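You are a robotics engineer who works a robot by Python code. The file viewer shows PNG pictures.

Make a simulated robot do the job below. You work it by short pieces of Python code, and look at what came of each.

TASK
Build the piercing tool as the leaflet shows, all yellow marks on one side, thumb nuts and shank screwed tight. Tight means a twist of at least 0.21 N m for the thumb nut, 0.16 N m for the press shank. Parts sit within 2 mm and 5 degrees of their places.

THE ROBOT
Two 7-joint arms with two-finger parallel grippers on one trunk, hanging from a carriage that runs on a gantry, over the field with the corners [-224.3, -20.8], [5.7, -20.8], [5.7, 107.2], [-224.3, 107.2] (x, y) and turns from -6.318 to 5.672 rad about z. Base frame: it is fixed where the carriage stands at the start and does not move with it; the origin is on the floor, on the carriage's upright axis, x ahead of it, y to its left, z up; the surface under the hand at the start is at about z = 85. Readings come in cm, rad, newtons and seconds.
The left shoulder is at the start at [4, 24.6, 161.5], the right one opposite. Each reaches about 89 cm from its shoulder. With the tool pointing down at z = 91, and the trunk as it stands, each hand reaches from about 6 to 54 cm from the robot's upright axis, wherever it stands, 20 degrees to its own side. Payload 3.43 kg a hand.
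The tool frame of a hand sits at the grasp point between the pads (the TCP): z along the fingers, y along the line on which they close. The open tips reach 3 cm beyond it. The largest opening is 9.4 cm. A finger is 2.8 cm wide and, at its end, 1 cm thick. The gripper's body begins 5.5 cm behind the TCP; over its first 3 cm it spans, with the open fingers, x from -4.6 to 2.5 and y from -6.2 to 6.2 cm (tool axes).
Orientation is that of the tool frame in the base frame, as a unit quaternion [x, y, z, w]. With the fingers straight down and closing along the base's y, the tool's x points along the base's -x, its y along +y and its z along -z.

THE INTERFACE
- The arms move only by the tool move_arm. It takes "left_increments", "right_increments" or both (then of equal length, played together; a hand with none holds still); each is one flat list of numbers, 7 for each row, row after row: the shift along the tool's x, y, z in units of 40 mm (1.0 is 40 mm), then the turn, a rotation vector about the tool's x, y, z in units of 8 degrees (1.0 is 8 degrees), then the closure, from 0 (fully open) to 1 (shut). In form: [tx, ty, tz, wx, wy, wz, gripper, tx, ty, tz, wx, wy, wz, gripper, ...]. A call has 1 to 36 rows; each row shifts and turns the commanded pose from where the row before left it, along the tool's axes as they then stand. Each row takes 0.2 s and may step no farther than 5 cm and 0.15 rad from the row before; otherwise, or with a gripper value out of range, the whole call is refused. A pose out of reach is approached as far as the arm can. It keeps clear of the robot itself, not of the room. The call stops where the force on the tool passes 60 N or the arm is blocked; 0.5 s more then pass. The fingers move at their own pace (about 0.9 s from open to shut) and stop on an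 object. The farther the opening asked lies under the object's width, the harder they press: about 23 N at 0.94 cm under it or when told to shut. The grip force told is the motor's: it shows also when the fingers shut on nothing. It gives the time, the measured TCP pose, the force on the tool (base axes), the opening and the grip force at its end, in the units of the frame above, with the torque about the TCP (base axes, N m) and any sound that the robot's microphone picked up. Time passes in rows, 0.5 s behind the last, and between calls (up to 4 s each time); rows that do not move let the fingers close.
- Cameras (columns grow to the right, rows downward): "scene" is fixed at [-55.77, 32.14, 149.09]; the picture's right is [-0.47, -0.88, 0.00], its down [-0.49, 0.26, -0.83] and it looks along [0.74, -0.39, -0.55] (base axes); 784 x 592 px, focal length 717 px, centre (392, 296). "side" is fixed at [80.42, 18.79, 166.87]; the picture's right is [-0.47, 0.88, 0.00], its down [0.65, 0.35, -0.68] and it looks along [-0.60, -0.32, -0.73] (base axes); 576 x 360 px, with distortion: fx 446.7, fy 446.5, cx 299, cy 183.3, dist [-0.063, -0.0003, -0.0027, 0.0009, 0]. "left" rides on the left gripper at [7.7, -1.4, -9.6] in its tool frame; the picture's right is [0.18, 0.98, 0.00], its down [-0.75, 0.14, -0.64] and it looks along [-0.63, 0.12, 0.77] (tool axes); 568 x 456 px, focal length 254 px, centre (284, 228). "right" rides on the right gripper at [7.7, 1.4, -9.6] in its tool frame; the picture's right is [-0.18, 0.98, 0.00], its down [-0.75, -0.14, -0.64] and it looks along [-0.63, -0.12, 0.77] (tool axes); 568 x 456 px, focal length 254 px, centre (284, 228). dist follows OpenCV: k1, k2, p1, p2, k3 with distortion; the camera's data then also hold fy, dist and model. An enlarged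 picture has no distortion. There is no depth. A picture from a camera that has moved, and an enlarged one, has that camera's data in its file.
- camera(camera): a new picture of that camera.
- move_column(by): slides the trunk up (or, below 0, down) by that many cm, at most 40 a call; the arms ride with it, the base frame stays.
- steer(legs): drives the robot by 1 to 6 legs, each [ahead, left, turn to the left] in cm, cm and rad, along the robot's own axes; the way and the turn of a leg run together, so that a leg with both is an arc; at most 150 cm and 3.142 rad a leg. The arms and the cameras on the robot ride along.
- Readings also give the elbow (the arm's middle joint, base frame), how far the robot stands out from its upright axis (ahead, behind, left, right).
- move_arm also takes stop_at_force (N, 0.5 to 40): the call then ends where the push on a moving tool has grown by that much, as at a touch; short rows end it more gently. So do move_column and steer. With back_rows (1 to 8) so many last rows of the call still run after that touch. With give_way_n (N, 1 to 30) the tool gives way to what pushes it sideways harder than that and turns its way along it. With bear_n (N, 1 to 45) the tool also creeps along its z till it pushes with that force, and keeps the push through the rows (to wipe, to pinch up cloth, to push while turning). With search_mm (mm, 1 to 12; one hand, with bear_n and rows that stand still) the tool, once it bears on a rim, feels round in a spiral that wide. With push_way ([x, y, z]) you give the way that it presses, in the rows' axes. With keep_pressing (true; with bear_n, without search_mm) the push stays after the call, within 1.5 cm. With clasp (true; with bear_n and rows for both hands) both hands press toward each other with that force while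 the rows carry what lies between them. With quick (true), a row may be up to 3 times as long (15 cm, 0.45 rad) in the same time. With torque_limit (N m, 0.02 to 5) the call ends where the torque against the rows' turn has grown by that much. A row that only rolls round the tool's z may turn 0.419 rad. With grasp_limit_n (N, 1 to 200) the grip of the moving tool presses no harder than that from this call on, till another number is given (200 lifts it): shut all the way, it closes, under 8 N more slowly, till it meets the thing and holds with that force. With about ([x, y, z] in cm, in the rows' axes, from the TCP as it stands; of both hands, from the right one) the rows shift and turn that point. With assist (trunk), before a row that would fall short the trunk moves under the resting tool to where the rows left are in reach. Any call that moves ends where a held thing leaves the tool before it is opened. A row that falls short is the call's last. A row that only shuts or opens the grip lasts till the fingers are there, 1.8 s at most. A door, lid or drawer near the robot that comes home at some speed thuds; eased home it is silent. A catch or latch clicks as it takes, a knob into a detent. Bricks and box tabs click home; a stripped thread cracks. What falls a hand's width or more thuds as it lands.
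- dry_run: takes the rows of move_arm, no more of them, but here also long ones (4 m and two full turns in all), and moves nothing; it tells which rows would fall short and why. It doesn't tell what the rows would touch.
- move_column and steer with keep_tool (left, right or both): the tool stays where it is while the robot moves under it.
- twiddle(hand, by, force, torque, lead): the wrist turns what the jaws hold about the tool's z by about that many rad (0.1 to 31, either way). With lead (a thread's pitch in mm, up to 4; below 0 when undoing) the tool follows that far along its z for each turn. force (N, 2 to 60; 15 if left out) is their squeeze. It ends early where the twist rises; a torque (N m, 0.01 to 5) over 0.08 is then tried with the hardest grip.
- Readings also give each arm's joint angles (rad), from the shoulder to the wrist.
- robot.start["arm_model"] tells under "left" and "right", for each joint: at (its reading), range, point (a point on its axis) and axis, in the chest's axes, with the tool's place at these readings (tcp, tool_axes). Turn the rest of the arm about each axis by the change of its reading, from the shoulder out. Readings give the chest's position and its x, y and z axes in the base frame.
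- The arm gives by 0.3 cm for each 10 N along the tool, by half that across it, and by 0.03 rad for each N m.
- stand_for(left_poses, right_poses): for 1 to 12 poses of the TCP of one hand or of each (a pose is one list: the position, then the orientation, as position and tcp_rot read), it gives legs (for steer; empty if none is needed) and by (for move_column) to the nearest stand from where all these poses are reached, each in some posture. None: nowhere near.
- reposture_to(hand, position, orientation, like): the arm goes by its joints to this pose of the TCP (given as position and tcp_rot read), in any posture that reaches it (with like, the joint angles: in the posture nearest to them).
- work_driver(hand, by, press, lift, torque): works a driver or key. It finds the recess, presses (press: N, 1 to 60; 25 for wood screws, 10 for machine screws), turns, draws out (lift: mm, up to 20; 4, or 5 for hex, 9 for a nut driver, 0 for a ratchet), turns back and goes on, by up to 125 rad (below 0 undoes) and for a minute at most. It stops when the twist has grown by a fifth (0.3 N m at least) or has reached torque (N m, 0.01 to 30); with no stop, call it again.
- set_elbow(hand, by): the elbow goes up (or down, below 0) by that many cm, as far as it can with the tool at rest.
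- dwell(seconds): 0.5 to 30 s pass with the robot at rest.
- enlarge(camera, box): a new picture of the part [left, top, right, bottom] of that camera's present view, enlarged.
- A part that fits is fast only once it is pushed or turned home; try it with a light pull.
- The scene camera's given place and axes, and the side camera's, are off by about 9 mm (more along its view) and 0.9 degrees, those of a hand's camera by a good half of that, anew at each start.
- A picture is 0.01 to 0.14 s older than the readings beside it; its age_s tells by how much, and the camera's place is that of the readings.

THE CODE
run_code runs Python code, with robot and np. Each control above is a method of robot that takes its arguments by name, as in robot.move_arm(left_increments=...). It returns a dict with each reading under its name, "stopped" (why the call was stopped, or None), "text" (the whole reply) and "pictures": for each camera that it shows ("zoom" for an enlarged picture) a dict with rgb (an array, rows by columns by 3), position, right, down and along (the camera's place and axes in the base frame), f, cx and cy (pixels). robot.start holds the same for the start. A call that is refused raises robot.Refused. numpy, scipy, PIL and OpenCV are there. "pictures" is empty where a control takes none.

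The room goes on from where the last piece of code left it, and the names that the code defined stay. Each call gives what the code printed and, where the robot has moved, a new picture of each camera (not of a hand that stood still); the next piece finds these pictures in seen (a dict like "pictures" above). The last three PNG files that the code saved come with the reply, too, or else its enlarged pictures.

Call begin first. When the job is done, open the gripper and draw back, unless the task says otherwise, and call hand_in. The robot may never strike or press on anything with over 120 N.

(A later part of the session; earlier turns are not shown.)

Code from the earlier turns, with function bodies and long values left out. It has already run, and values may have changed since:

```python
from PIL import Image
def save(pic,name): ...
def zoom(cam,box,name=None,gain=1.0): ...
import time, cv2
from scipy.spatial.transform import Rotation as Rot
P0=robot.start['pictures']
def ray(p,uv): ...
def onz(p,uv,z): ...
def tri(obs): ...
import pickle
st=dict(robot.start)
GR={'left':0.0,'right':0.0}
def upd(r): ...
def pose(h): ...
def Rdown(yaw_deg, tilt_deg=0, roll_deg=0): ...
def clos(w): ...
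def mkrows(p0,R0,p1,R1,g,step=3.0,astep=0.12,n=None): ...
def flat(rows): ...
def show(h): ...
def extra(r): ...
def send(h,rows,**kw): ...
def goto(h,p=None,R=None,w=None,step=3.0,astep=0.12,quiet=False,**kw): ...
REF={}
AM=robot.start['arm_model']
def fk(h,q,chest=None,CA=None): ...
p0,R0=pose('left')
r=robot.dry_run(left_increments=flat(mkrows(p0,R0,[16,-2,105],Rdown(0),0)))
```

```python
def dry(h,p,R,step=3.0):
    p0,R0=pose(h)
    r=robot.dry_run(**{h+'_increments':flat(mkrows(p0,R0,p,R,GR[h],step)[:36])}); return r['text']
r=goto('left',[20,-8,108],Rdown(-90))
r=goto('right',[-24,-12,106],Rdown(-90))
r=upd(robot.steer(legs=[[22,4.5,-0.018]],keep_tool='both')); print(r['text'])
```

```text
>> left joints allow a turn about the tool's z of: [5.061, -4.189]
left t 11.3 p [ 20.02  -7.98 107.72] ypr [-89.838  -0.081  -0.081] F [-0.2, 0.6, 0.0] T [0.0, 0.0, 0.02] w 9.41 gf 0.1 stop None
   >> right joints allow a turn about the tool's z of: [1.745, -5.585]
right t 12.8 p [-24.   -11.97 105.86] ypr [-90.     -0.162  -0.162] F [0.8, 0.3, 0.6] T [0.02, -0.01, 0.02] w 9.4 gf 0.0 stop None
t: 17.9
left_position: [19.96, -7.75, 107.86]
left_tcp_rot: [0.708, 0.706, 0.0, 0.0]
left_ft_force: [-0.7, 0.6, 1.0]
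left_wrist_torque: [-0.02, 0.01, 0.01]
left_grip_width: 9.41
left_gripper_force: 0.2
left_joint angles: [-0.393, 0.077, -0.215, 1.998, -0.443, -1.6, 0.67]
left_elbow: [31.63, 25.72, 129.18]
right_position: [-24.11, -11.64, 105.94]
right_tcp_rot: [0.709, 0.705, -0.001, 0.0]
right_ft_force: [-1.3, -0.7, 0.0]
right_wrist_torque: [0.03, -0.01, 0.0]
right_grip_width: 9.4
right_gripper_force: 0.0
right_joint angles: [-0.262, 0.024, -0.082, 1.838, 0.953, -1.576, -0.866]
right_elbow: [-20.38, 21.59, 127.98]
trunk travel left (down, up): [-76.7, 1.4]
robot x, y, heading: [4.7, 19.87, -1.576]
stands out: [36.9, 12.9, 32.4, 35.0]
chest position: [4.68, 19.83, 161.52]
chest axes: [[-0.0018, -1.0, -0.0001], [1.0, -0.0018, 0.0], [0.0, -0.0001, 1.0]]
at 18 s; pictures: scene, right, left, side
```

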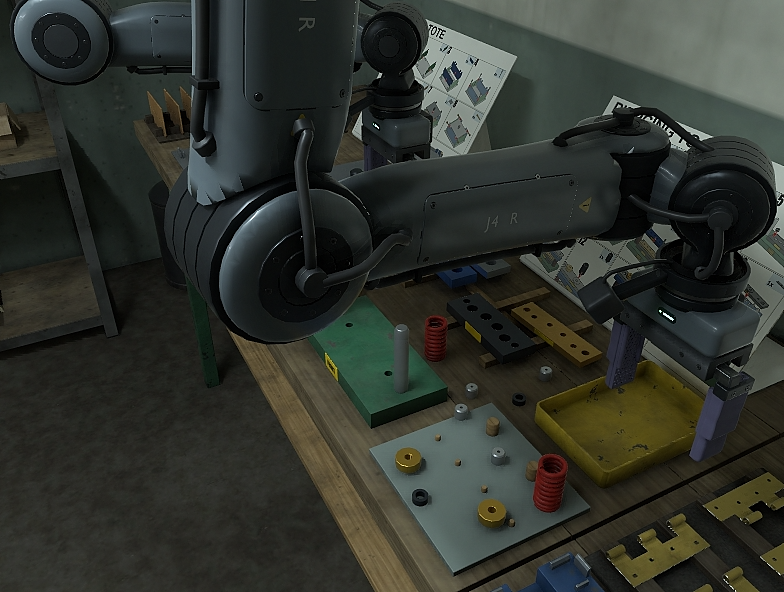

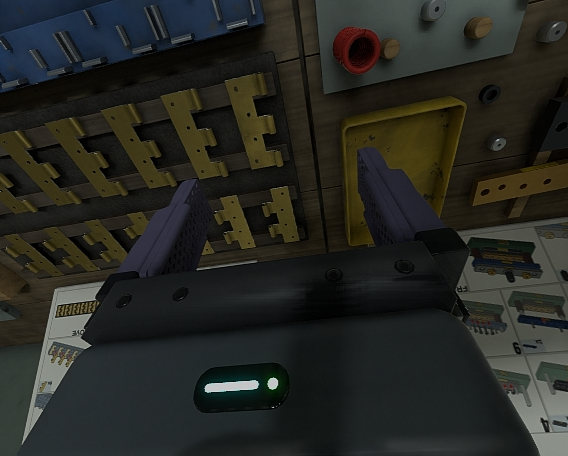

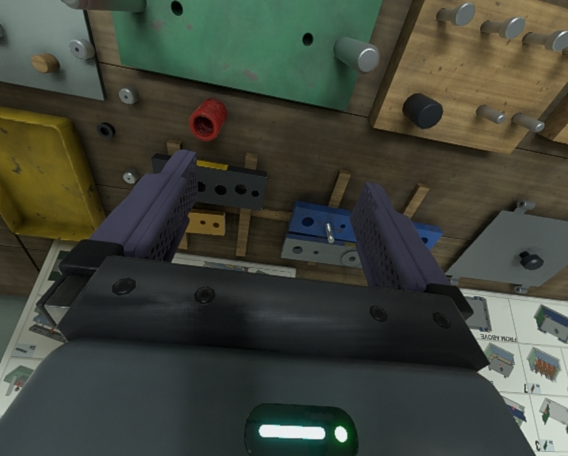

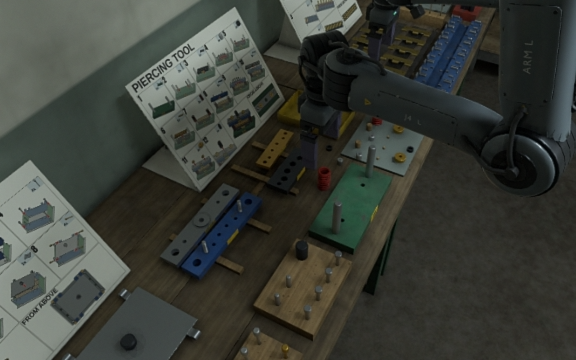

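```python
SZ={'left':(568,456),'right':(568,456),'scene':(784,592),'side':(576,360)}
def mosaic(cam,box,s):
    W,H=SZ[cam]; tw,th=W/s,H/s
    x0,y0,x1,y1=box
    nx=int(np.ceil((x1-x0)/tw-1e-6));ny=int(np.ceil((y1-y0)/th-1e-6))
    xs=np.linspace(x0,max(x0,x1-tw),nx);ys=np.linspace(y0,max(y0,y1-th),ny)
    tiles=[]
    for y in ys:
        for x in xs:
            x_=min(max(x,0),W-tw);y_=min(max(y,0),H-th)
            tiles.append(zoom(cam,[x_,y_,x_+tw,y_+th]))
    t0=tiles[0]; out=dict(t0)
    if len(tiles)==1: return out
    OW=int(round(max(t0['cx']-t['cx'] for t in tiles)))+W;OH=int(round(max(t0['cy']-t['cy'] for t in tiles)))+H
    img=np.zeros((OH,OW,3),np.uint8)
    for t in tiles:
        k=t0['f']/t['f']
        M=np.array([[k,0,t0['cx']-k*t['cx']],[0,k,t0['cy']-k*t['cy']]])
        w=cv2.warpAffine(t['rgb'],M,(OW,OH),flags=cv2.INTER_CUBIC,borderMode=cv2.BORDER_REPLICATE)
        m=cv2.warpAffine(np.ones((H,W),np.uint8),M,(OW,OH),flags=cv2.INTER_NEAREST)>0
        img[m]=w[m]
    out['rgb']=img; return out
def settle(s=0.5):
    return upd(robot.dwell(seconds=s))
def snap(cam,box=(0,0,568,228),s=2,dw=True):
    if dw: settle()
    p=mosaic(cam,box,s); p['cam']=cam
    if cam in('left','right'):
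        p['tcp']=np.array(st[cam+'_position']);p['quat']=np.array(st[cam+'_tcp_rot']);p['q']=np.array(st[cam+'_joint angles'])
        p['chest']=np.array(st['chest position']);p['ca']=np.array(st['chest axes']);p['w']=st[cam+'_grip_width']
    return p
CAL=[]
t0=time.time()
for p,yaw,tl,rl in [([20,-8,106],-90,0,0),([14,-4,104],-90,0,0),([18,-14,104],-90,0,0),([26,-16,103],-90,0,0),([22,-8,104],-50,0,0),([22,-4,104],0,0,0),([24,-14,104],0,0,0)]:
    r=goto('left',p,Rdown(yaw,tl,rl))
    CAL.append(snap('left')); c=CAL[-1]; print('    ',c['tcp'],c['quat'],c['f'],c['cx'],c['cy'],c['rgb'].shape,Rot.from_quat(c['quat']).inv().apply(c['position']-c['tcp']))
print(time.time()-t0)
save(CAL[1],'a.png');save(CAL[5],'b.png')
```

```text
>> left joints allow a turn about the tool's z of: [4.363, -3.665]
left t 18.5 p [ 20.09  -7.96 105.98] ypr [-90.243   0.081   0.081] F [0.1, 1.2, 0.1] T [-0.01, 0.04, 0.0] w 9.41 gf 0.1 stop None
     [ 20.05  -7.96 106.  ] [0.708 0.706 0.    0.   ] 507.1 568.0 456.0 (456, 1136, 3) [ 7.536 -1.501 -9.79 ]
   >> left joints allow a turn about the tool's z of: [5.061, -3.84]
left t 19.9 p [ 13.91  -4.09 103.94] ypr [-90.162   0.      0.162] F [-0.5, -0.4, -0.1] T [0.04, 0.04, -0.02] w 9.41 gf 0.1 stop None
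     [ 13.86  -4.07 103.94] [ 0.705  0.709  0.    -0.001] 507.1 568.0 456.0 (456, 1136, 3) [ 7.522 -1.411 -9.747]
   >> left joints allow a turn about the tool's z of: [4.712, -4.014]
left t 21.7 p [ 18.16 -14.07 104.04] ypr [-90.243   0.081  -0.081] F [1.0, 0.0, 0.5] T [-0.02, 0.03, 0.02] w 9.41 gf 0.1 stop None
     [ 18.16 -14.06 104.05] [0.707 0.707 0.001 0.   ] 507.1 568.0 456.0 (456, 1136, 3) [ 7.594 -1.586 -9.632]
   >> left joints allow a turn about the tool's z of: [5.236, -3.84]
left t 23.2 p [ 25.82 -15.89 102.97] ypr [-90.      0.081  -0.081] F [-0.1, -0.1, 0.2] T [-0.02, 0.0, -0.03] w 9.41 gf 0.0 stop None
     [ 25.84 -15.89 102.98] [0.707 0.707 0.001 0.   ] 507.1 568.0 456.0 (456, 1136, 3) [ 7.504 -1.466 -9.771]
   >> left joints allow a turn about the tool's z of: [5.934, -3.491]
left t 25.2 p [ 21.95  -8.15 104.07] ypr [-49.95   -0.201  -0.159] F [0.9, -0.2, 0.3] T [-0.01, -0.01, 0.0] w 9.41 gf 0.0 stop None
     [ 21.95  -8.18 104.06] [ 0.424  0.905 -0.001  0.001] 507.1 568.0 456.0 (456, 1136, 3) [ 7.569 -1.44  -9.829]
   >> left joints allow a turn about the tool's z of: [6.283, -2.269]
left t 27.7 p [ 22.07  -3.96 103.83] ypr [ 0.229  0.23  -0.229] F [0.1, 0.5, 0.5] T [-0.02, 0.02, 0.01] w 9.41 gf 0.0 stop None
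     [ 22.05  -3.93 103.81] [-0.001  1.    -0.001 -0.002] 507.1 568.0 456.0 (456, 1136, 3) [ 7.672 -1.494 -9.776]
   >> left joints allow a turn about the tool's z of: [6.109, -2.618]
left t 29.4 p [ 24.06 -14.04 104.26] ypr [ 0.114  0.229 -0.114] F [0.0, 0.3, 0.1] T [-0.02, 0.0, 0.0] w 9.41 gf 0.0 stop None
     [ 24.05 -14.03 104.27] [-0.001  1.    -0.002 -0.002] 507.1 568.0 456.0 (456, 1136, 3) [ 7.871 -1.433 -9.543]
16.71790099143982
at 30 s; pictures: scene, left, side, a.png, b.png
```

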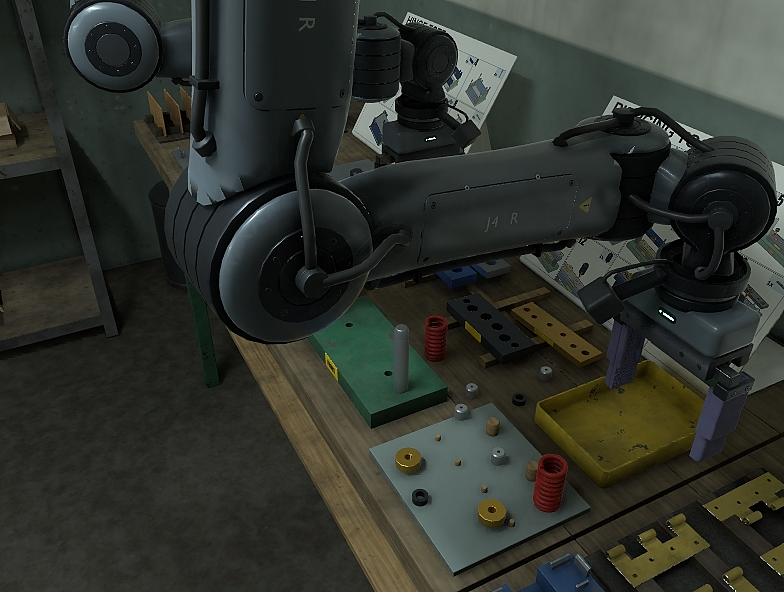

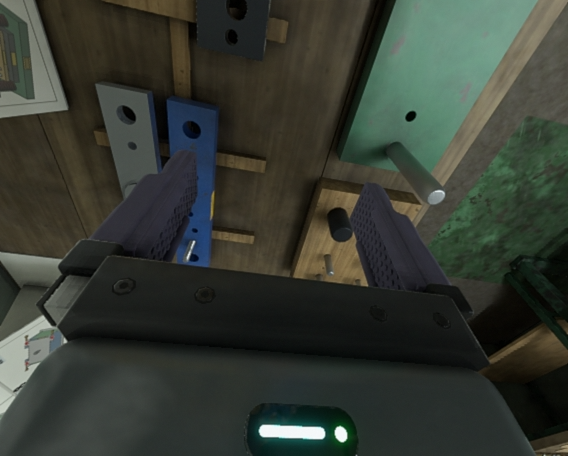

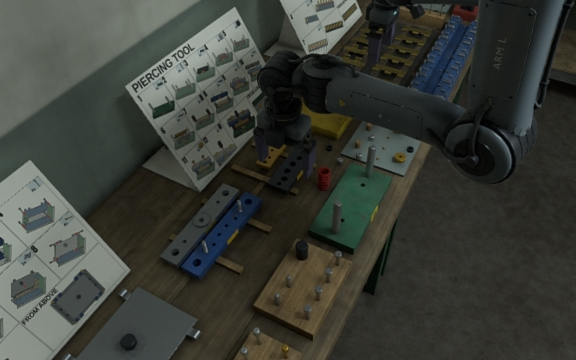

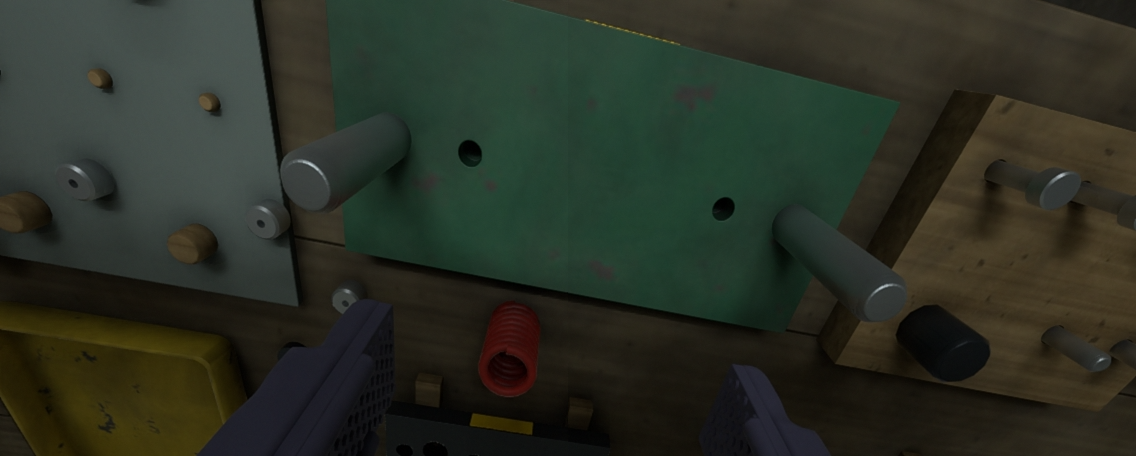

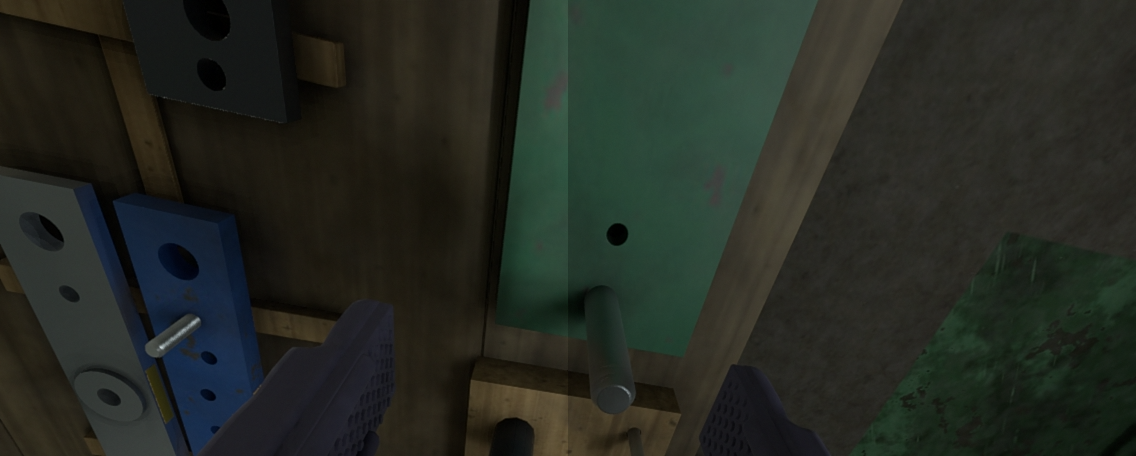

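```python
for p,yaw,tl,rl in [([26,-22,100],0,0,0),([20,-20,100],-45,0,0),([14,-22,100],-90,0,0),([32,-24,100],-90,0,0),([24,-14,104],-130,0,0),([16,-6,104],-135,0,0),([10,-6,104],-175,0,0),([22,-18,103],-175,0,0),([20,-14,104],-90,20,0),([20,-12,105],-90,-15,0),([22,-10,105],-90,0,18),([16,-10,105],-90,0,-18),([34,-6,103],-90,0,0),([4,-8,104],-90,0,0),([-6,-6,103],-90,0,0)]:
    R=Rdown(yaw,tl,rl)
    t=dry('left',p,R)
    if 'every row' not in t: print('skip',p,yaw,tl,rl,t); continue
    r=goto('left',p,R)
    CAL.append(snap('left')); c=CAL[-1]
print(len(CAL))
pickle.dump(CAL,open('cal.pkl','wb'))
save(CAL[9],'a.png');save(CAL[10],'b.png');save(CAL[-2],'c.png')
```

```text
>> left joints allow a turn about the tool's z of: [6.283, -1.571]
left t 31.1 p [ 26.1  -21.89 100.01] ypr [ 0.114 -0.115  0.458] F [-0.1, 0.5, 0.2] T [-0.02, -0.03, 0.02] w 9.41 gf 0.1 stop None
   >> left joints allow a turn about the tool's z of: [6.283, -1.92]
left t 33.2 p [ 19.93 -20.05  99.86] ypr [-45.029  -0.379   0.281] F [-0.3, 0.4, 1.1] T [-0.01, 0.0, -0.01] w 9.41 gf 0.1 stop None
   >> left joints allow a turn about the tool's z of: [5.934, -2.269]
left t 35.6 p [ 13.98 -21.94  99.83] ypr [-90.162   0.081   0.081] F [0.7, 0.1, 1.0] T [0.01, 0.01, 0.0] w 9.41 gf 0.1 stop None
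   >> left joints allow a turn about the tool's z of: [5.585, -3.316]
left t 38.0 p [ 31.98 -24.05  99.93] ypr [-90.   0.   0.] F [-0.3, 0.5, 0.7] T [0.03, -0.01, -0.01] w 9.41 gf 0.1 stop None
   >> left joints allow a turn about the tool's z of: [3.84, -4.887]
left t 40.2 p [ 24.15 -14.07 104.24] ypr [-130.457    0.16     0.2  ] F [0.1, -0.3, 0.5] T [-0.02, 0.01, -0.02] w 9.41 gf 0.0 stop None
   >> left joints allow a turn about the tool's z of: [5.411, -4.712]
left t 41.9 p [ 15.75  -5.71 103.96] ypr [-134.822   -0.106   -0.044] F [-0.5, 0.1, 0.2] T [0.02, 0.01, 0.0] w 9.41 gf 0.2 stop None
   >> left joints allow a turn about the tool's z of: [4.887, -5.236]
left t 44.0 p [ 10.05  -6.29 104.02] ypr [-175.3     -0.129    0.339] F [0.1, -0.4, 0.4] T [-0.01, 0.05, -0.02] w 9.41 gf 0.0 stop None
   >> left joints allow a turn about the tool's z of: [4.363, -5.236]
left t 46.1 p [ 22.22 -17.87 102.95] ypr [-174.727   -0.229   -0.011] F [1.2, 0.2, 0.1] T [0.01, -0.05, 0.0] w 9.41 gf 0.1 stop None
   >> left joints allow a turn about the tool's z of: [0.175, -3.665]
left t 49.6 p [ 19.96 -13.94 104.13] ypr [-89.939  20.363   0.34 ] F [0.1, -0.2, -0.3] T [0.0, 0.0, 0.04] w 9.41 gf 0.0 stop None
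   >> left joints allow a turn about the tool's z of: [5.934, -2.793]
left t 51.7 p [ 19.87 -12.02 104.8 ] ypr [-89.584 -15.125  -0.055] F [0.0, 0.2, 0.9] T [-0.01, -0.02, 0.02] w 9.41 gf 0.0 stop None
   >> left joints allow a turn about the tool's z of: [5.236, -1.396]
left t 54.1 p [ 21.87 -10.02 105.05] ypr [-90.093   0.067 -17.979] F [-0.4, -1.0, 0.3] T [-0.01, -0.02, -0.01] w 9.41 gf 0.0 stop None
skip [16, -10, 105] -90 0 -18 left hand would fall short: row 6 (row 6: joint 5, 7 at its end (1 is at the shoulder); short by 0.4 cm and 0.035 rad; another posture of the arm reaches the last pose; with assist the robot looks for a place from which the rows are in reach)
   >> left joints allow a turn about the tool's z of: [5.236, -4.014]
left t 56.1 p [ 34.08  -6.   103.  ] ypr [-90.081  -0.     -0.162] F [0.3, -0.2, 0.0] T [0.0, 0.01, 0.01] w 9.41 gf 0.1 stop None
   >> left joints allow a turn about the tool's z of: [6.283, -3.491]
left t 59.2 p [  3.74  -7.88 103.88] ypr [-90.162  -0.08    0.405] F [-0.4, -0.4, 0.5] T [-0.02, -0.01, 0.02] w 9.41 gf 0.2 stop None
   >> left joints allow a turn about the tool's z of: [6.283, -2.618]
left t 61.0 p [ -5.82  -6.18 102.94] ypr [-90.162  -0.     -0.162] F [-0.3, 0.3, 0.7] T [-0.02, 0.0, -0.01] w 9.41 gf 0.1 stop None
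21
at 62 s; pictures: scene, left, side, a.png, b.png, c.png
```

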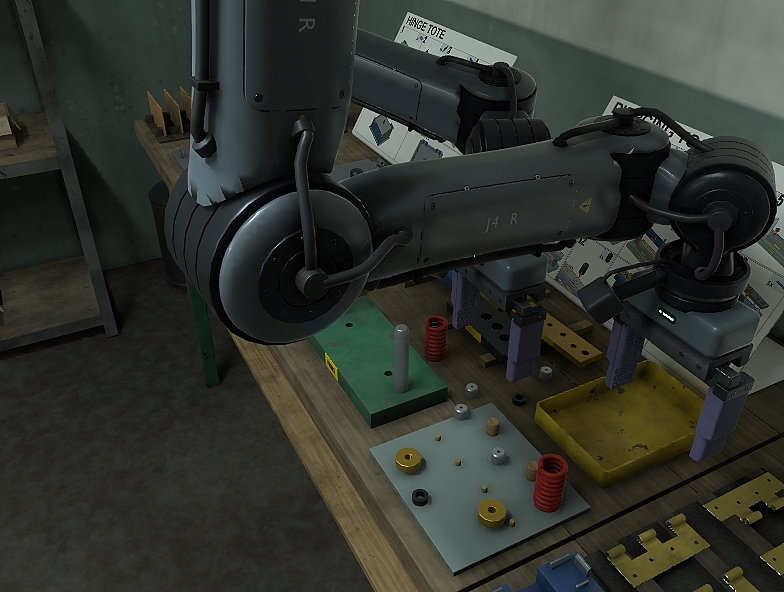

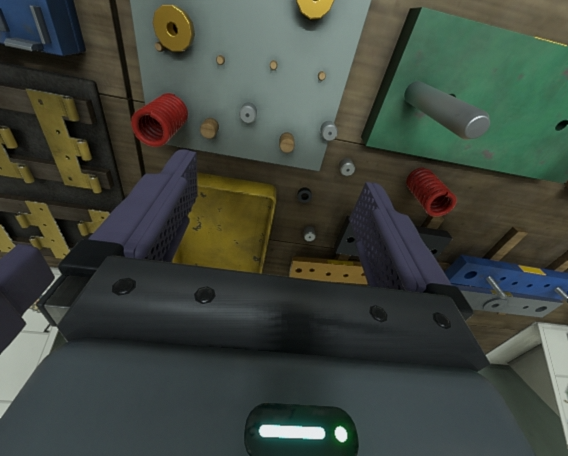

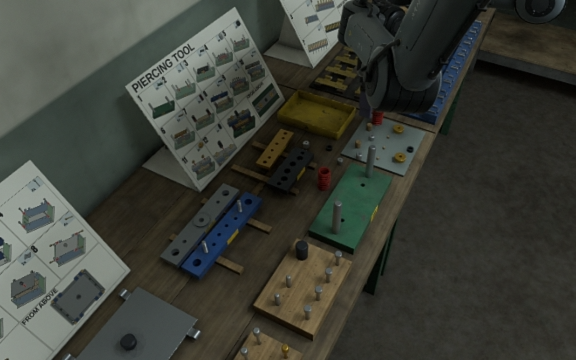

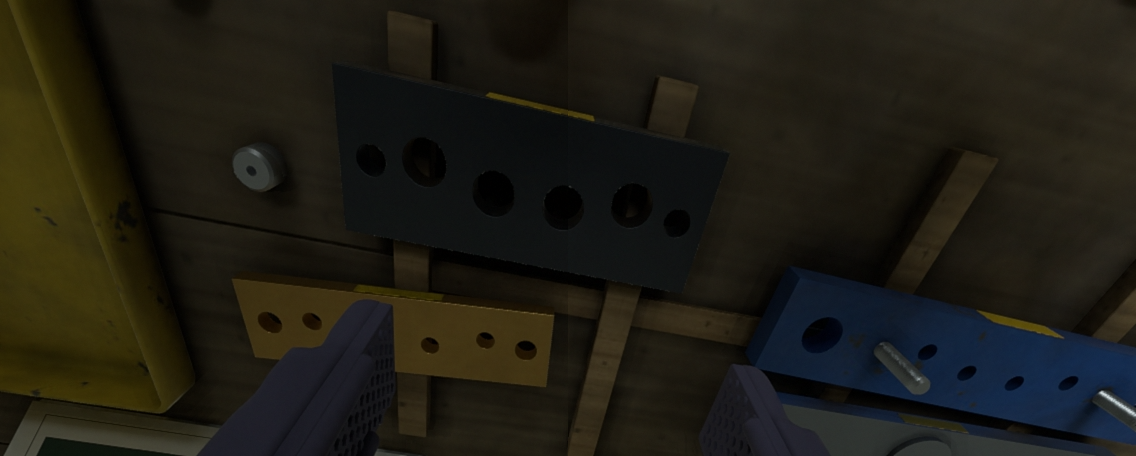

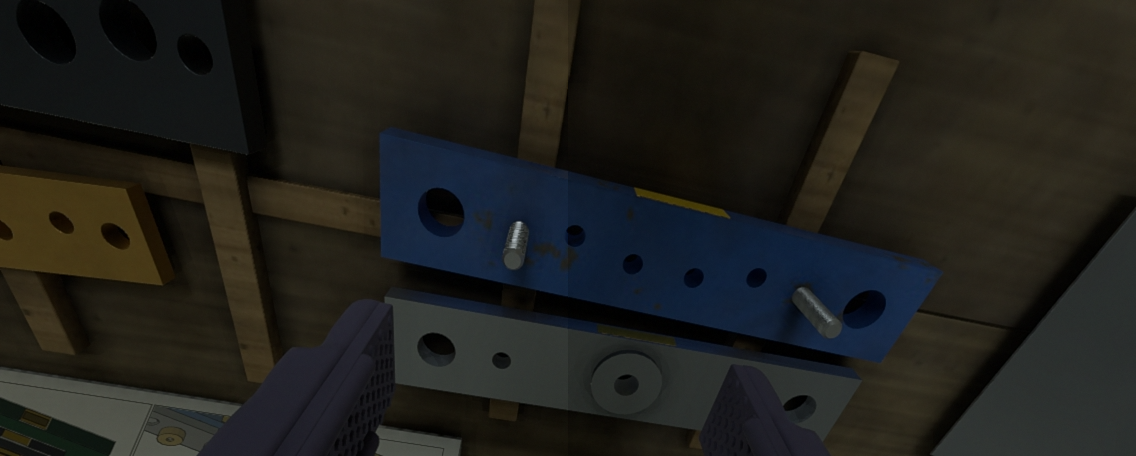

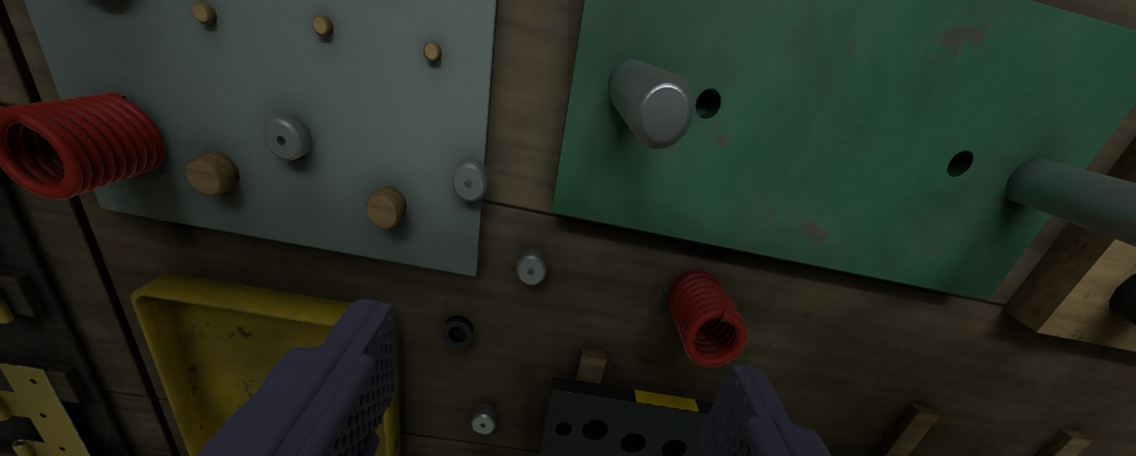

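```python
from scipy.optimize import least_squares
from scipy.sparse import lil_matrix
def camR(p):
    M=np.array([p['right'],p['down'],p['along']]).T; U,_,Vt=np.linalg.svd(M); return U@Vt
def proj(C,Rc,p,X):
    Y=(np.asarray(X,float)-C)@Rc
    return np.stack([p['f']*Y[...,0]/Y[...,2]+p['cx']-0.5,p['f']*Y[...,1]/Y[...,2]+p['cy']-0.5],-1)
def fmask(p):
    # mask of open gripper, in original pixel coords
    poly={'left':[(0,235),(80,232),(135,168),(178,144),(203,148),(203,250),(345,250),(345,205),(360,176),(388,178),(415,212),(468,270),(568,270),(568,456),(0,456)],
          'right':[(0,270),(100,270),(150,208),(178,174),(203,176),(220,205),(220,245),(350,240),(350,145),(380,141),(415,168),(460,222),(568,222),(568,456),(0,456)]}[p['cam']]
    s=p['f']/253.55; P=(np.array(poly)-[284,228])*s+[p['cx'],p['cy']]
    m=np.full(p['rgb'].shape[:2],255,np.uint8); cv2.fillPoly(m,[P.astype(np.int32)],0); return m
def orthoH(C,Rc,p,x0,y1,res,z):
    # ortho pixel (i,j)-> world (x0+i*res, y1-j*res, z)
    K=np.array([[p['f'],0,p['cx']-0.5],[0,p['f'],p['cy']-0.5],[0,0,1]])
    A=np.array([[res,0,x0-C[0]],[0,-res,y1-C[1]],[0,0,z-C[2]]])
    return K@Rc.T@A
sift=cv2.SIFT_create(contrastThreshold=0.012,edgeThreshold=6)
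def feats(p):
    C=np.array(p['position']);Rc=camR(p)
    H=orthoH(C,Rc,p,-30,10,0.05,86.5)
    g=cv2.cvtColor(p['rgb'],cv2.COLOR_RGB2GRAY).astype(np.float32)
    g=np.log(g+8); 
    m=fmask(p); 
    if g.shape[1]==1136: m[:,562:574]=0
    o=cv2.warpPerspective(g,H,(1800,1000),flags=cv2.INTER_CUBIC|cv2.WARP_INVERSE_MAP,borderMode=cv2.BORDER_REPLICATE)
    mo=cv2.warpPerspective(m,H,(1800,1000),flags=cv2.INTER_NEAREST|cv2.WARP_INVERSE_MAP)
    xx,yy=np.meshgrid(-30+np.arange(1800)*.05,10-np.arange(1000)*.05)
    mo[(np.hypot(xx-C[0],yy-C[1])>33)]=0
    mo=cv2.erode(mo,np.ones((9,9),np.uint8))
    o=np.clip((o-cv2.GaussianBlur(o,(0,0),25))*160+128,0,255).astype(np.uint8)
    kp=sift.detect(o,mo)
    seenp=set();k2=[]
    for k in kp:
        key=(round(k.pt[0],1),round(k.pt[1],1))
        if key in seenp or k.size>22 or k.size<2.5: continue
        seenp.add(key);k.angle=0;k2.append(k)
    kp,de=sift.compute(o,k2)
    pts=np.array([k.pt for k in kp])-0.25
    uv=cv2.perspectiveTransform(pts[None].astype(np.float64),H)[0]
    return dict(o=pts,uv=uv,de=de,size=np.array([k.size for k in kp]))
t0=time.time()
FE=[feats(p) for p in CAL]; print([len(f['uv']) for f in FE],time.time()-t0)
def rays(C,Rc,p,uv):
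    d=np.stack([(uv[...,0]+.5-p['cx'])/p['f'],(uv[...,1]+.5-p['cy'])/p['f'],np.ones(uv.shape[:-1])],-1)@Rc.T
    return d/np.linalg.norm(d,axis=-1,keepdims=True)
def match(fa,fb):
    D2=((fa['de']**2).sum(1)[:,None]+(fb['de']**2).sum(1)[None]-2*fa['de']@fb['de'].T)
    dist=np.linalg.norm(fa['o'][:,None]-fb['o'][None],axis=2)
    D2[dist>50]=1e9
    j=D2.argmin(1);i2=D2.argmin(0);s=np.partition(D2,1,axis=1)[:,:2]
    ok=(i2[j]==np.arange(len(j)))&(s[:,0]<0.5*s[:,1])&(s[:,0]<250**2)&(abs(np.log(fa['size']/fb['size'][j]))<0.25)
    return np.where(ok)[0],j[ok]
MT={}
for a in range(len(CAL)):
    for b in range(a+1,len(CAL)):
        i,j=match(FE[a],FE[b])
        if len(i)>=8: MT[a,b]=(i,j)
print({k:len(v[0]) for k,v in MT.items()},time.time()-t0)
```

```text
[1479, 1044, 1236, 1235, 1292, 783, 1093, 713, 910, 920, 803, 999, 990, 843, 762, 1193, 1498, 991, 1265, 1080, 823] 31.526605367660522
{(0, 1): 131, (0, 2): 176, (0, 3): 136, (0, 4): 156, (0, 5): 63, (0, 6): 45, (0, 7): 38, (0, 8): 56, (0, 9): 43, (0, 10): 30, (0, 11): 82, (0, 12): 100, (0, 13): 70, (0, 14): 42, (0, 15): 200, (0, 16): 146, (0, 17): 173, (0, 18): 172, (0, 19): 63, (0, 20): 18, (1, 2): 29, (1, 3): 14, (1, 4): 90, (1, 5): 26, (1, 6): 21, (1, 7): 16, (1, 8): 24, (1, 11): 17, (1, 12): 45, (1, 13): 21, (1, 14): 11, (1, 15): 56, (1, 16): 35, (1, 17): 53, (1, 18): 64, (1, 19): 43, (1, 20): 27, (2, 3): 190, (2, 4): 86, (2, 5): 79, (2, 6): 62, (2, 7): 52, (2, 8): 72, (2, 9): 102, (2, 10): 55, (2, 11): 101, (2, 12): 82, (2, 13): 82, (2, 14): 46, (2, 15): 136, (2, 16): 213, (2, 17): 125, (2, 18): 49, (2, 19): 44, (2, 20): 10, (3, 4): 63, (3, 5): 48, (3, 6): 58, (3, 7): 48, (3, 8): 63, (3, 9): 73, (3, 10): 91, (3, 11): 153, (3, 12): 99, (3, 13): 58, (3, 14): 50, (3, 15): 98, (3, 16): 158, (3, 17): 115, (3, 18):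 84, (3, 19): 31, (4, 5): 72, (4, 6): 43, (4, 7): 43, (4, 8): 57, (4, 9): 51, (4, 10): 18, (4, 11): 49, (4, 12): 62, (4, 13): 90, (4, 14): 30, (4, 15): 89, (4, 16): 110, (4, 17): 89, (4, 18): 83, (4, 19): 38, (5, 6): 60, (5, 7): 37, (5, 8): 57, (5, 9): 29, (5, 10): 15, (5, 11): 32, (5, 12): 33, (5, 13): 24, (5, 14): 29, (5, 15): 26, (5, 16): 50, (5, 17): 31, (5, 18): 12, (5, 19): 24, (6, 7): 108, (6, 8): 99, (6, 9): 65, (6, 10): 28, (6, 11): 46, (6, 12): 56, (6, 13): 26, (6, 14): 58, (6, 15): 41, (6, 16): 61, (6, 17): 44, (6, 18): 27, (6, 19): 25, (7, 8): 67, (7, 9): 50, (7, 10): 22, (7, 11): 42, (7, 12): 29, (7, 13): 15, (7, 14): 46, (7, 15): 28, (7, 16): 48, (7, 17): 32, (7, 18): 11, (7, 19): 18, (8, 9): 95, (8, 10): 36, (8, 11): 39, (8, 12): 38, (8, 13): 37, (8, 14): 44, (8, 15): 55, (8, 16): 54, (8, 17): 60, (8, 18): 26, (8, 19): 28, (9, 10): 51, (9, 11): 59, (9, 12): 43, (9, 13): 38, (9, 14): 47, (9, 15): 34, (9, 16): 82, (9, 17): 46, (9, 18): 19, (9, 19): 19, (10, 11): 64, (10, 12): 12, (10, 13): 28, (10, 14): 59, (10, 15): 19, (10, 16): 55, (10, 17): 23, (10, 18): 25, (11, 12): 90, (11, 13): 36, (11, 14): 65, (11, 15): 49, (11, 16): 85, (11, 17): 72, (11, 18): 48, (11, 19): 35, (12, 13): 42, (12, 14): 45, (12, 15): 44, (12, 16): 118, (12, 17): 89, (12, 18): 46, (12, 19): 55, (12, 20): 11, (13, 14): 29, (13, 15): 32, (13, 16): 71, (13, 17): 67, (13, 18): 13, (13, 19): 21, (14, 15): 22, (14, 16): 44, (14, 17): 46, (14, 18): 20, (14, 19): 16, (15, 16): 97, (15, 17): 110, (15, 18): 127, (15, 19): 38, (16, 17): 127, (16, 18): 62, (16, 19): 51, (17, 18): 85, (17, 19): 58, (17, 20): 19, (18, 19): 24, (19, 20): 49} 44.38542342185974
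at 62 s; pictures: none, as the robot has not moved
```

```python
import scipy.sparse as sp, scipy.sparse.linalg as spl
def build_tracks(FE,MT,cams,views,thr):
    par={}
    def find(x):
        while par.setdefault(x,x)!=x: par[x]=par[par[x]];x=par[x]
        return x
    for (a,b),(i,j) in MT.items():
        da=rays(*cams[a],views[a],FE[a]['uv'][i]);db=rays(*cams[b],views[b],FE[b]['uv'][j])
        n=np.cross(da,db);n/=np.linalg.norm(n,axis=1,keepdims=True)
        e=abs(n@(cams[b][0]-cams[a][0]))
        for ii,jj in zip(i[e<thr],j[e<thr]): par[find((a,ii))]=find((b,jj))
    tr={}
    for x in list(par): tr.setdefault(find(x),[]).append(x)
    out=[]
    for t in tr.values():
        vs=[v for v,_ in t]
        if len(t)>=3 and len(set(vs))==len(vs): out.append([(v,FE[v]['uv'][i]) for v,i in t])
    return out
def tri2(cams,views,t):
    A=np.zeros((3,3));b=np.zeros(3)
    for v,uv in t:
        d=rays(*cams[v],views[v],np.array(uv));M=np.eye(3)-np.outer(d,d);A+=M;b+=M@cams[v][0]
    return np.linalg.solve(A,b)
def skew(v): 
    S=np.zeros(v.shape[:-1]+(3,3));S[...,0,1]=-v[...,2];S[...,0,2]=v[...,1];S[...,1,0]=v[...,2];S[...,1,2]=-v[...,0];S[...,2,0]=-v[...,1];S[...,2,1]=v[...,0];return S
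def BA(views,cams,tracks,HE,iters=12,sig=0.5,spos=0.1,srot=0.002,huber=1.0):
    # HE[cam]=(dt in nominal cam frame, rotvec)
    names=sorted(set(v['cam'] for v in views));nv=len(views)
    cams=[(c[0].copy(),c[1].copy()) for c in cams];HE={k:v.copy() for k,v in HE.items()}
    X=np.array([tri2(cams,views,t) for t in tracks]);ok=(X[:,2]>83)&(X[:,2]<115)
    tracks=[t for t,o in zip(tracks,ok) if o];X=X[ok]
    vi=np.array([v for t in tracks for v,_ in t]);pi=np.array([k for k,t in enumerate(tracks) for _ in t]);uv=np.array([u for t in tracks for _,u in t])
    f=np.array([v['f'] for v in views])[vi];cc=np.array([[v['cx']-.5,v['cy']-.5] for v in views])[vi]
    nc=6*nv+6*len(names);N=nc+3*len(X);no=len(vi)
    for it in range(iters):
        C=np.array([c[0] for c in cams])[vi];R=np.array([c[1] for c in cams])[vi]
        Y=np.einsum('nij,ni->nj',R,X[pi]-C);r=f[:,None]*Y[:,:2]/Y[:,2:]+cc-uv
        e=np.linalg.norm(r,axis=1);hb=huber*(1+8*0.6**it);w=1/np.sqrt(1+(e/hb)**2)/sig
        Jp=np.zeros((no,2,3));Jp[:,0,0]=Jp[:,1,1]=f/Y[:,2];Jp[:,:,2]=-f[:,None]*Y[:,:2]/Y[:,2:]**2;Jp*=w[:,None,None]
        JX=Jp@R.transpose(0,2,1);JR=Jp@skew(Y)
        B=np.concatenate([-JX,JR,JX],2)
        cols=np.concatenate([6*vi[:,None]+np.arange(6),nc+3*pi[:,None]+np.arange(3)],1)
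        J=sp.csr_matrix((B.ravel(),(np.repeat(np.arange(2*no),9),np.repeat(cols,2,0).ravel())),shape=(2*no,N))
        rr=(r*w[:,None]).ravel()
        Pm=lil_matrix((6*nv+6*len(names),N));pr=np.zeros(Pm.shape[0])
        for k,v in enumerate(views):
            h=6*nv+6*names.index(v['cam']);he=HE[v['cam']];Rn=camR(v)
            pr[6*k:6*k+3]=(cams[k][0]-v['position']-Rn@he[:3])/spos
            pr[6*k+3:6*k+6]=Rot.from_matrix((Rn@Rot.from_rotvec(he[3:]).as_matrix()).T@cams[k][1]).as_rotvec()/srot
            Pm[6*k:6*k+3,6*k:6*k+3]=np.eye(3)/spos;Pm[6*k:6*k+3,h:h+3]=-Rn/spos
            Pm[6*k+3:6*k+6,6*k+3:6*k+6]=np.eye(3)/srot;Pm[6*k+3:6*k+6,h+3:h+6]=-np.eye(3)/srot
        for k,nm in enumerate(names):
            h=6*nv+6*k;s=np.array([1,1,1,.02,.02,.02]);pr[h:h+6]=HE[nm]/s;Pm[h:h+6,h:h+6]=np.diag(1/s)
        J=sp.vstack([J,Pm.tocsr()]).tocsr();rr=np.concatenate([rr,pr])
        H=(J.T@J+1e-6*sp.eye(N)).tocsc();g=J.T@rr
        Hpp=H[nc:,nc:].tobsr((3,3));Hi=sp.bsr_matrix((np.linalg.inv(Hpp.data),Hpp.indices,Hpp.indptr),shape=Hpp.shape).tocsr()
        Hcp=H[:nc,nc:].tocsr();Sx=H[:nc,:nc].toarray()-(Hcp@Hi@Hcp.T).toarray()
        dc=-np.linalg.solve(Sx,g[:nc]-Hcp@(Hi@g[nc:]));dp=-Hi@(g[nc:]+Hcp.T@dc)
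        X=X+dp.reshape(-1,3)
        cams=[(c[0]+dc[6*k:6*k+3],c[1]@Rot.from_rotvec(dc[6*k+3:6*k+6]).as_matrix()) for k,c in enumerate(cams)]
        for k,nm in enumerate(names): HE[nm]=HE[nm]+dc[6*nv+6*k:6*nv+6*k+6]
    sd=np.sqrt(np.diag(np.linalg.inv(Sx)))
    print('tracks',len(X),'obs',no,'median err',np.median(e),'HE',HE,'sd',sd[6*nv:])
    return cams,HE,X,tracks,sd
cams=[(np.array(p['position']),camR(p)) for p in CAL]
HE={'left':np.zeros(6)}
for thr in(1.2,0.1,0.06):
    tr=build_tracks(FE,MT,cams,CAL,thr)
    cams,HE,X,tr,sd=BA(CAL,cams,tr,HE)
print(np.degrees(HE['left'][3:]))
print(np.histogram(X[:,2],bins=np.arange(84,90,0.1))[0])
```

```text
tracks 1101 obs 5245 median err 0.48256828965885873 HE {'left': array([ 0.121,  0.277, -0.343,  0.004,  0.007, -0.001])} sd [0.035 0.123 0.149 0.001 0.001 0.002]
tracks 1021 obs 4912 median err 0.4374958084309544 HE {'left': array([ 0.117,  0.274, -0.331,  0.004,  0.007, -0.001])} sd [0.035 0.123 0.149 0.001 0.001 0.002]
tracks 918 obs 4417 median err 0.4024768572401056 HE {'left': array([ 0.115,  0.258, -0.301,  0.004,  0.007, -0.001])} sd [0.035 0.123 0.149 0.001 0.001 0.002]
[ 0.234  0.425 -0.066]
[  0   1   0   0   1   1   2   8  15  29 175 133  36  18  23   9   7   9  10   6  10  19  77  22   9   3   7   4   1   2   7   1  11   6   5  16   3   3  19
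  18  97  75  11   4   0   1   0   0   0   1   0   0   0   0   0   0   0   0   0]
at 62 s; pictures: none, as the robot has not moved
```

```python
def analyze(views,cams):
    A=[];Bq=[];Cq=[];Dq=[];Eq=[];Fq=[]
    for v,(C,Rc) in zip(views,cams):
        Rt=Rot.from_quat(v['quat']).as_matrix();Rn=camR(v)
        pf,Rf,_=fk(v['cam'],v['q'],v['chest'],v['ca'].T)
        A.append(Rt.T@(C-v['tcp']));Bq.append(Rt.T@(C-v['position']));Cq.append(Rt.T@(C-pf))
        Dq.append(Rot.from_matrix(Rt.T@Rc));Eq.append(Rot.from_matrix(Rn.T@Rc));Fq.append(Rot.from_matrix(Rf.T@Rc))
    for n,a in(('tcp',A),('camread',Bq),('fk',Cq)):
        a=np.array(a);print(n,a.mean(0),a.std(0))
    for n,a in(('tcp',Dq),('camread',Eq),('fk',Fq)):
        a=Rot.concatenate(a);m=a.mean();print(n,'rot sd deg',np.degrees((m.inv()*a).as_rotvec().std(0)))
    print(np.hstack([np.array(A)-np.mean(A,0),np.array(Bq)-np.mean(Bq,0),np.array(Cq)-np.mean(Cq,0)]))
analyze(CAL,cams)
print(sd[:126].reshape(-1,6)[:,:3].mean(0))
print(np.array([v['chest'] for v in CAL]))
```

```text
tcp [  7.62   -1.376 -10.093] [0.093 0.067 0.064]
camread [ 0.017  0.113 -0.396] [0.068 0.047 0.048]
fk [  7.59   -1.349 -10.029] [0.075 0.066 0.027]
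tcp rot sd deg [0.081 0.081 0.051]
camread rot sd deg [0.044 0.058 0.047]
fk rot sd deg [0.064 0.044 0.076]
[[-0.094 -0.024 -0.032 -0.026 -0.012  0.062  0.022 -0.017  0.007]
 [ 0.001 -0.009 -0.045  0.082 -0.087  0.006 -0.065  0.028  0.005]
 [ 0.034 -0.082 -0.038  0.044  0.015 -0.103 -0.02   0.015 -0.003]
 [-0.067  0.055 -0.035  0.033  0.031  0.04   0.015  0.038  0.021]
 [-0.058 -0.018 -0.127 -0.023 -0.068  0.005  0.076 -0.048 -0.002]
 [ 0.137  0.026 -0.073  0.069  0.031  0.007  0.11  -0.08  -0.036]
 [ 0.216  0.011  0.092 -0.051 -0.046 -0.062  0.121 -0.104 -0.025]
 [ 0.224  0.083  0.034  0.074  0.08   0.002  0.176  0.046  0.047]
 [ 0.021 -0.128  0.094 -0.022  0.058 -0.089  0.001 -0.11  -0.036]
 [-0.088  0.009 -0.114 -0.084  0.04  -0.041 -0.087 -0.024 -0.044]
 [-0.091  0.003 -0.021 -0.147  0.053  0.003 -0.077  0.001 -0.022]
 [-0.078 -0.046  0.076 -0.059 -0.016 -0.003  0.004 -0.047  0.043]
 [-0.078  0.157  0.036  0.143 -0.009 -0.006  0.009  0.104  0.015]
 [-0.063 -0.027  0.058 -0.022  0.009  0.074  0.046  0.14   0.031]
 [-0.03   0.079  0.039  0.046 -0.068  0.056 -0.063  0.097 -0.009]
 [-0.031 -0.049  0.079 -0.036 -0.027 -0.053  0.014  0.053 -0.034]
 [-0.055 -0.054 -0.064  0.025  0.052 -0.038 -0.048 -0.071 -0.014]
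 [ 0.084 -0.08  -0.031  0.011 -0.054  0.065 -0.005 -0.02   0.014]
 [ 0.016 -0.036  0.025 -0.078 -0.047  0.005 -0.012  0.051  0.01 ]
 [-0.05   0.106  0.044 -0.058  0.05   0.045 -0.141 -0.05  -0.016]
 [ 0.05   0.025  0.005  0.078  0.015  0.025 -0.075 -0.003  0.048]]
[0.044 0.045 0.19 ]
[[  4.69  19.81 161.52]
 [  4.69  19.81 161.52]
 [  4.69  19.81 161.52]
 [  4.69  19.81 161.52]
 [  4.69  19.81 161.52]
 [  4.69  19.81 161.52]
 [  4.69  19.81 161.52]
 [  4.69  19.81 161.54]
 [  4.69  19.81 161.54]
 [  4.69  19.81 161.54]
 [  4.69  19.81 161.54]
 [  4.69  19.81 161.54]
 [  4.69  19.81 161.54]
 [  4.69  19.81 161.5 ]
 [  4.69  19.81 161.52]
 [  4.69  19.81 161.52]
 [  4.69  19.81 161.57]
 [  4.69  19.81 161.57]
 [  4.69  19.81 161.57]
 [  4.68  19.81 161.5 ]
 [  4.69  19.81 161.48]]
at 62 s; pictures: none, as the robot has not moved
```

```python
def analyze2(views,cams):
    Rs=[];D={'tcp':[],'cam':[],'fk':[]}
    for v,(C,Rc) in zip(views,cams):
        Rt=Rot.from_quat(v['quat']).as_matrix();pf,Rf,_=fk(v['cam'],v['q'],v['chest'],v['ca'].T)
        Rs.append(Rt);D['tcp'].append(C-v['tcp']);D['cam'].append(C-v['position']);D['fk'].append(C-pf)
    A=np.vstack([np.hstack([R,np.eye(3)[:,:2]]) for R in Rs]);out=[]
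    for k,d in D.items():
        d=np.array(d).ravel();x=np.linalg.lstsq(A,d,rcond=None)[0];r=(d-A@x).reshape(-1,3);print(k,x,r.std(0));out.append(r)
    print(np.hstack(out+[np.array([v['tcp'] for v in views])]))
analyze2(CAL,cams)
```

```text
tcp [  7.652  -1.31  -10.094  -0.089  -0.05 ] [0.059 0.064 0.068]
cam [ 0.017  0.113 -0.396 -0.    -0.   ] [0.052 0.066 0.046]
fk [  7.654  -1.308 -10.03   -0.051  -0.093] [0.041 0.053 0.028]
[[ -0.002  -0.075   0.031  -0.012  -0.026  -0.062  -0.007   0.051  -0.007  20.05   -7.96  106.   ]
 [  0.014   0.019   0.044  -0.087   0.082  -0.005   0.039  -0.037  -0.006  13.86   -4.07  103.94 ]
 [ -0.059   0.052   0.037   0.015   0.044   0.103   0.025   0.009   0.002  18.16  -14.06  104.05 ]
 [  0.077  -0.049   0.033   0.031   0.033  -0.04    0.048   0.044  -0.021  25.84  -15.89  102.98 ]
 [  0.081  -0.073   0.126  -0.037  -0.061  -0.005  -0.025   0.045   0.002  21.95   -8.18  104.06 ]
 [ -0.017   0.01    0.072  -0.069   0.031  -0.007   0.006  -0.028   0.036  22.05   -3.93  103.81 ]
 [ -0.096  -0.006  -0.092   0.051  -0.046   0.062  -0.005  -0.053   0.026  24.05  -14.03  104.27 ]
 [ -0.104   0.067  -0.036  -0.074   0.08   -0.002  -0.06    0.097  -0.047  26.09  -21.93  100.06 ]
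 [ -0.041  -0.095  -0.096   0.056   0.025   0.089  -0.011  -0.059   0.035  19.98  -20.06   99.87 ]
 [  0.032  -0.069   0.113   0.04   -0.084   0.041  -0.013  -0.058   0.044  14.    -21.94   99.83 ]
 [  0.026  -0.072   0.02    0.053  -0.147  -0.003   0.011  -0.048   0.021  31.96  -24.05   99.94 ]
 [ -0.068   0.039  -0.077  -0.05   -0.035   0.003  -0.054   0.104  -0.044  24.14  -14.1   104.24 ]
 [  0.075  -0.092  -0.037   0.094   0.107   0.006   0.057   0.009  -0.016  15.76   -5.71  103.95 ]
 [ -0.013   0.135  -0.059  -0.021  -0.011  -0.074   0.042  -0.007  -0.031  10.05   -6.29  104.02 ]
 [  0.028   0.031  -0.039   0.039   0.072  -0.056  -0.07    0.026   0.009  22.21  -17.86  102.95 ]
 [ -0.026   0.02   -0.098  -0.027  -0.052   0.037   0.063   0.035   0.014  19.97  -13.96  104.12 ]
 [ -0.03   -0.018   0.084   0.052   0.035   0.03   -0.06   -0.013   0.042  19.91  -12.03  104.78 ]
 [ -0.041   0.102   0.074  -0.071   0.011  -0.045  -0.012   0.024   0.006  22.    -10.09  105.1  ]
 [ -0.014   0.035  -0.026  -0.048  -0.078  -0.005   0.061   0.017  -0.01   34.11   -5.99  103.   ]
 [  0.128  -0.032  -0.045   0.05   -0.058  -0.045  -0.041  -0.112   0.017   3.72   -7.83  103.87 ]
 [  0.048   0.069  -0.006   0.015   0.078  -0.025   0.007  -0.046  -0.048  -5.8    -6.19  102.94 ]]
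at 62 s; pictures: none, as the robot has not moved
```

```python
r=goto('left',[16,-7,103],Rdown(-90))
def grip(h,w,n=1,**kw):
    r=send(h,[[0,0,0,0,0,0,clos(w)]]*n,**kw); return r
FING=[]
for w in (9.4,6.0,3.0,1.0,0.0):
    grip('left',w); p=snap('left',(130,130,430,250),4); FING.append(p); print(p['w'],p['rgb'].shape,p['f'],p['cx'],p['cy'],p['tcp'])
def gam(a,g=0.6): return (255*(np.asarray(a)/255.)**g).astype(np.uint8)
Image.fromarray(gam(np.vstack([FING[0]['rgb'],FING[1]['rgb']]))).save('a.png')
Image.fromarray(gam(np.vstack([FING[2]['rgb'],FING[4]['rgb']]))).save('b.png')
```

```text
>> left joints allow a turn about the tool's z of: [6.109, -3.84]
left t 63.7 p [ 16.08  -6.93 103.33] ypr [-89.595   0.567  -0.079] F [0.0, 0.4, 0.1] T [-0.03, -0.01, -0.01] w 9.41 gf 0.0 stop None
   >> left joints allow a turn about the tool's z of: [6.109, -3.84]
9.41 (480, 1200, 3) 1014.2 616.0 392.0 [ 16.08  -6.89 103.32]
   >> left joints allow a turn about the tool's z of: [6.109, -3.84]
6.01 (480, 1200, 3) 1014.2 616.0 392.0 [ 16.08  -6.89 103.32]
   >> left joints allow a turn about the tool's z of: [6.109, -3.84]
3.0 (480, 1200, 3) 1014.2 616.0 392.0 [ 16.08  -6.89 103.32]
   >> left joints allow a turn about the tool's z of: [6.109, -3.84]
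1.0 (480, 1200, 3) 1014.2 616.0 392.0 [ 16.08  -6.89 103.32]
   >> left joints allow a turn about the tool's z of: [6.109, -3.84]
0.0 (480, 1200, 3) 1014.2 616.0 392.0 [ 16.08  -6.89 103.32]
at 70 s; pictures: scene, left, side, a.png, b.png
```

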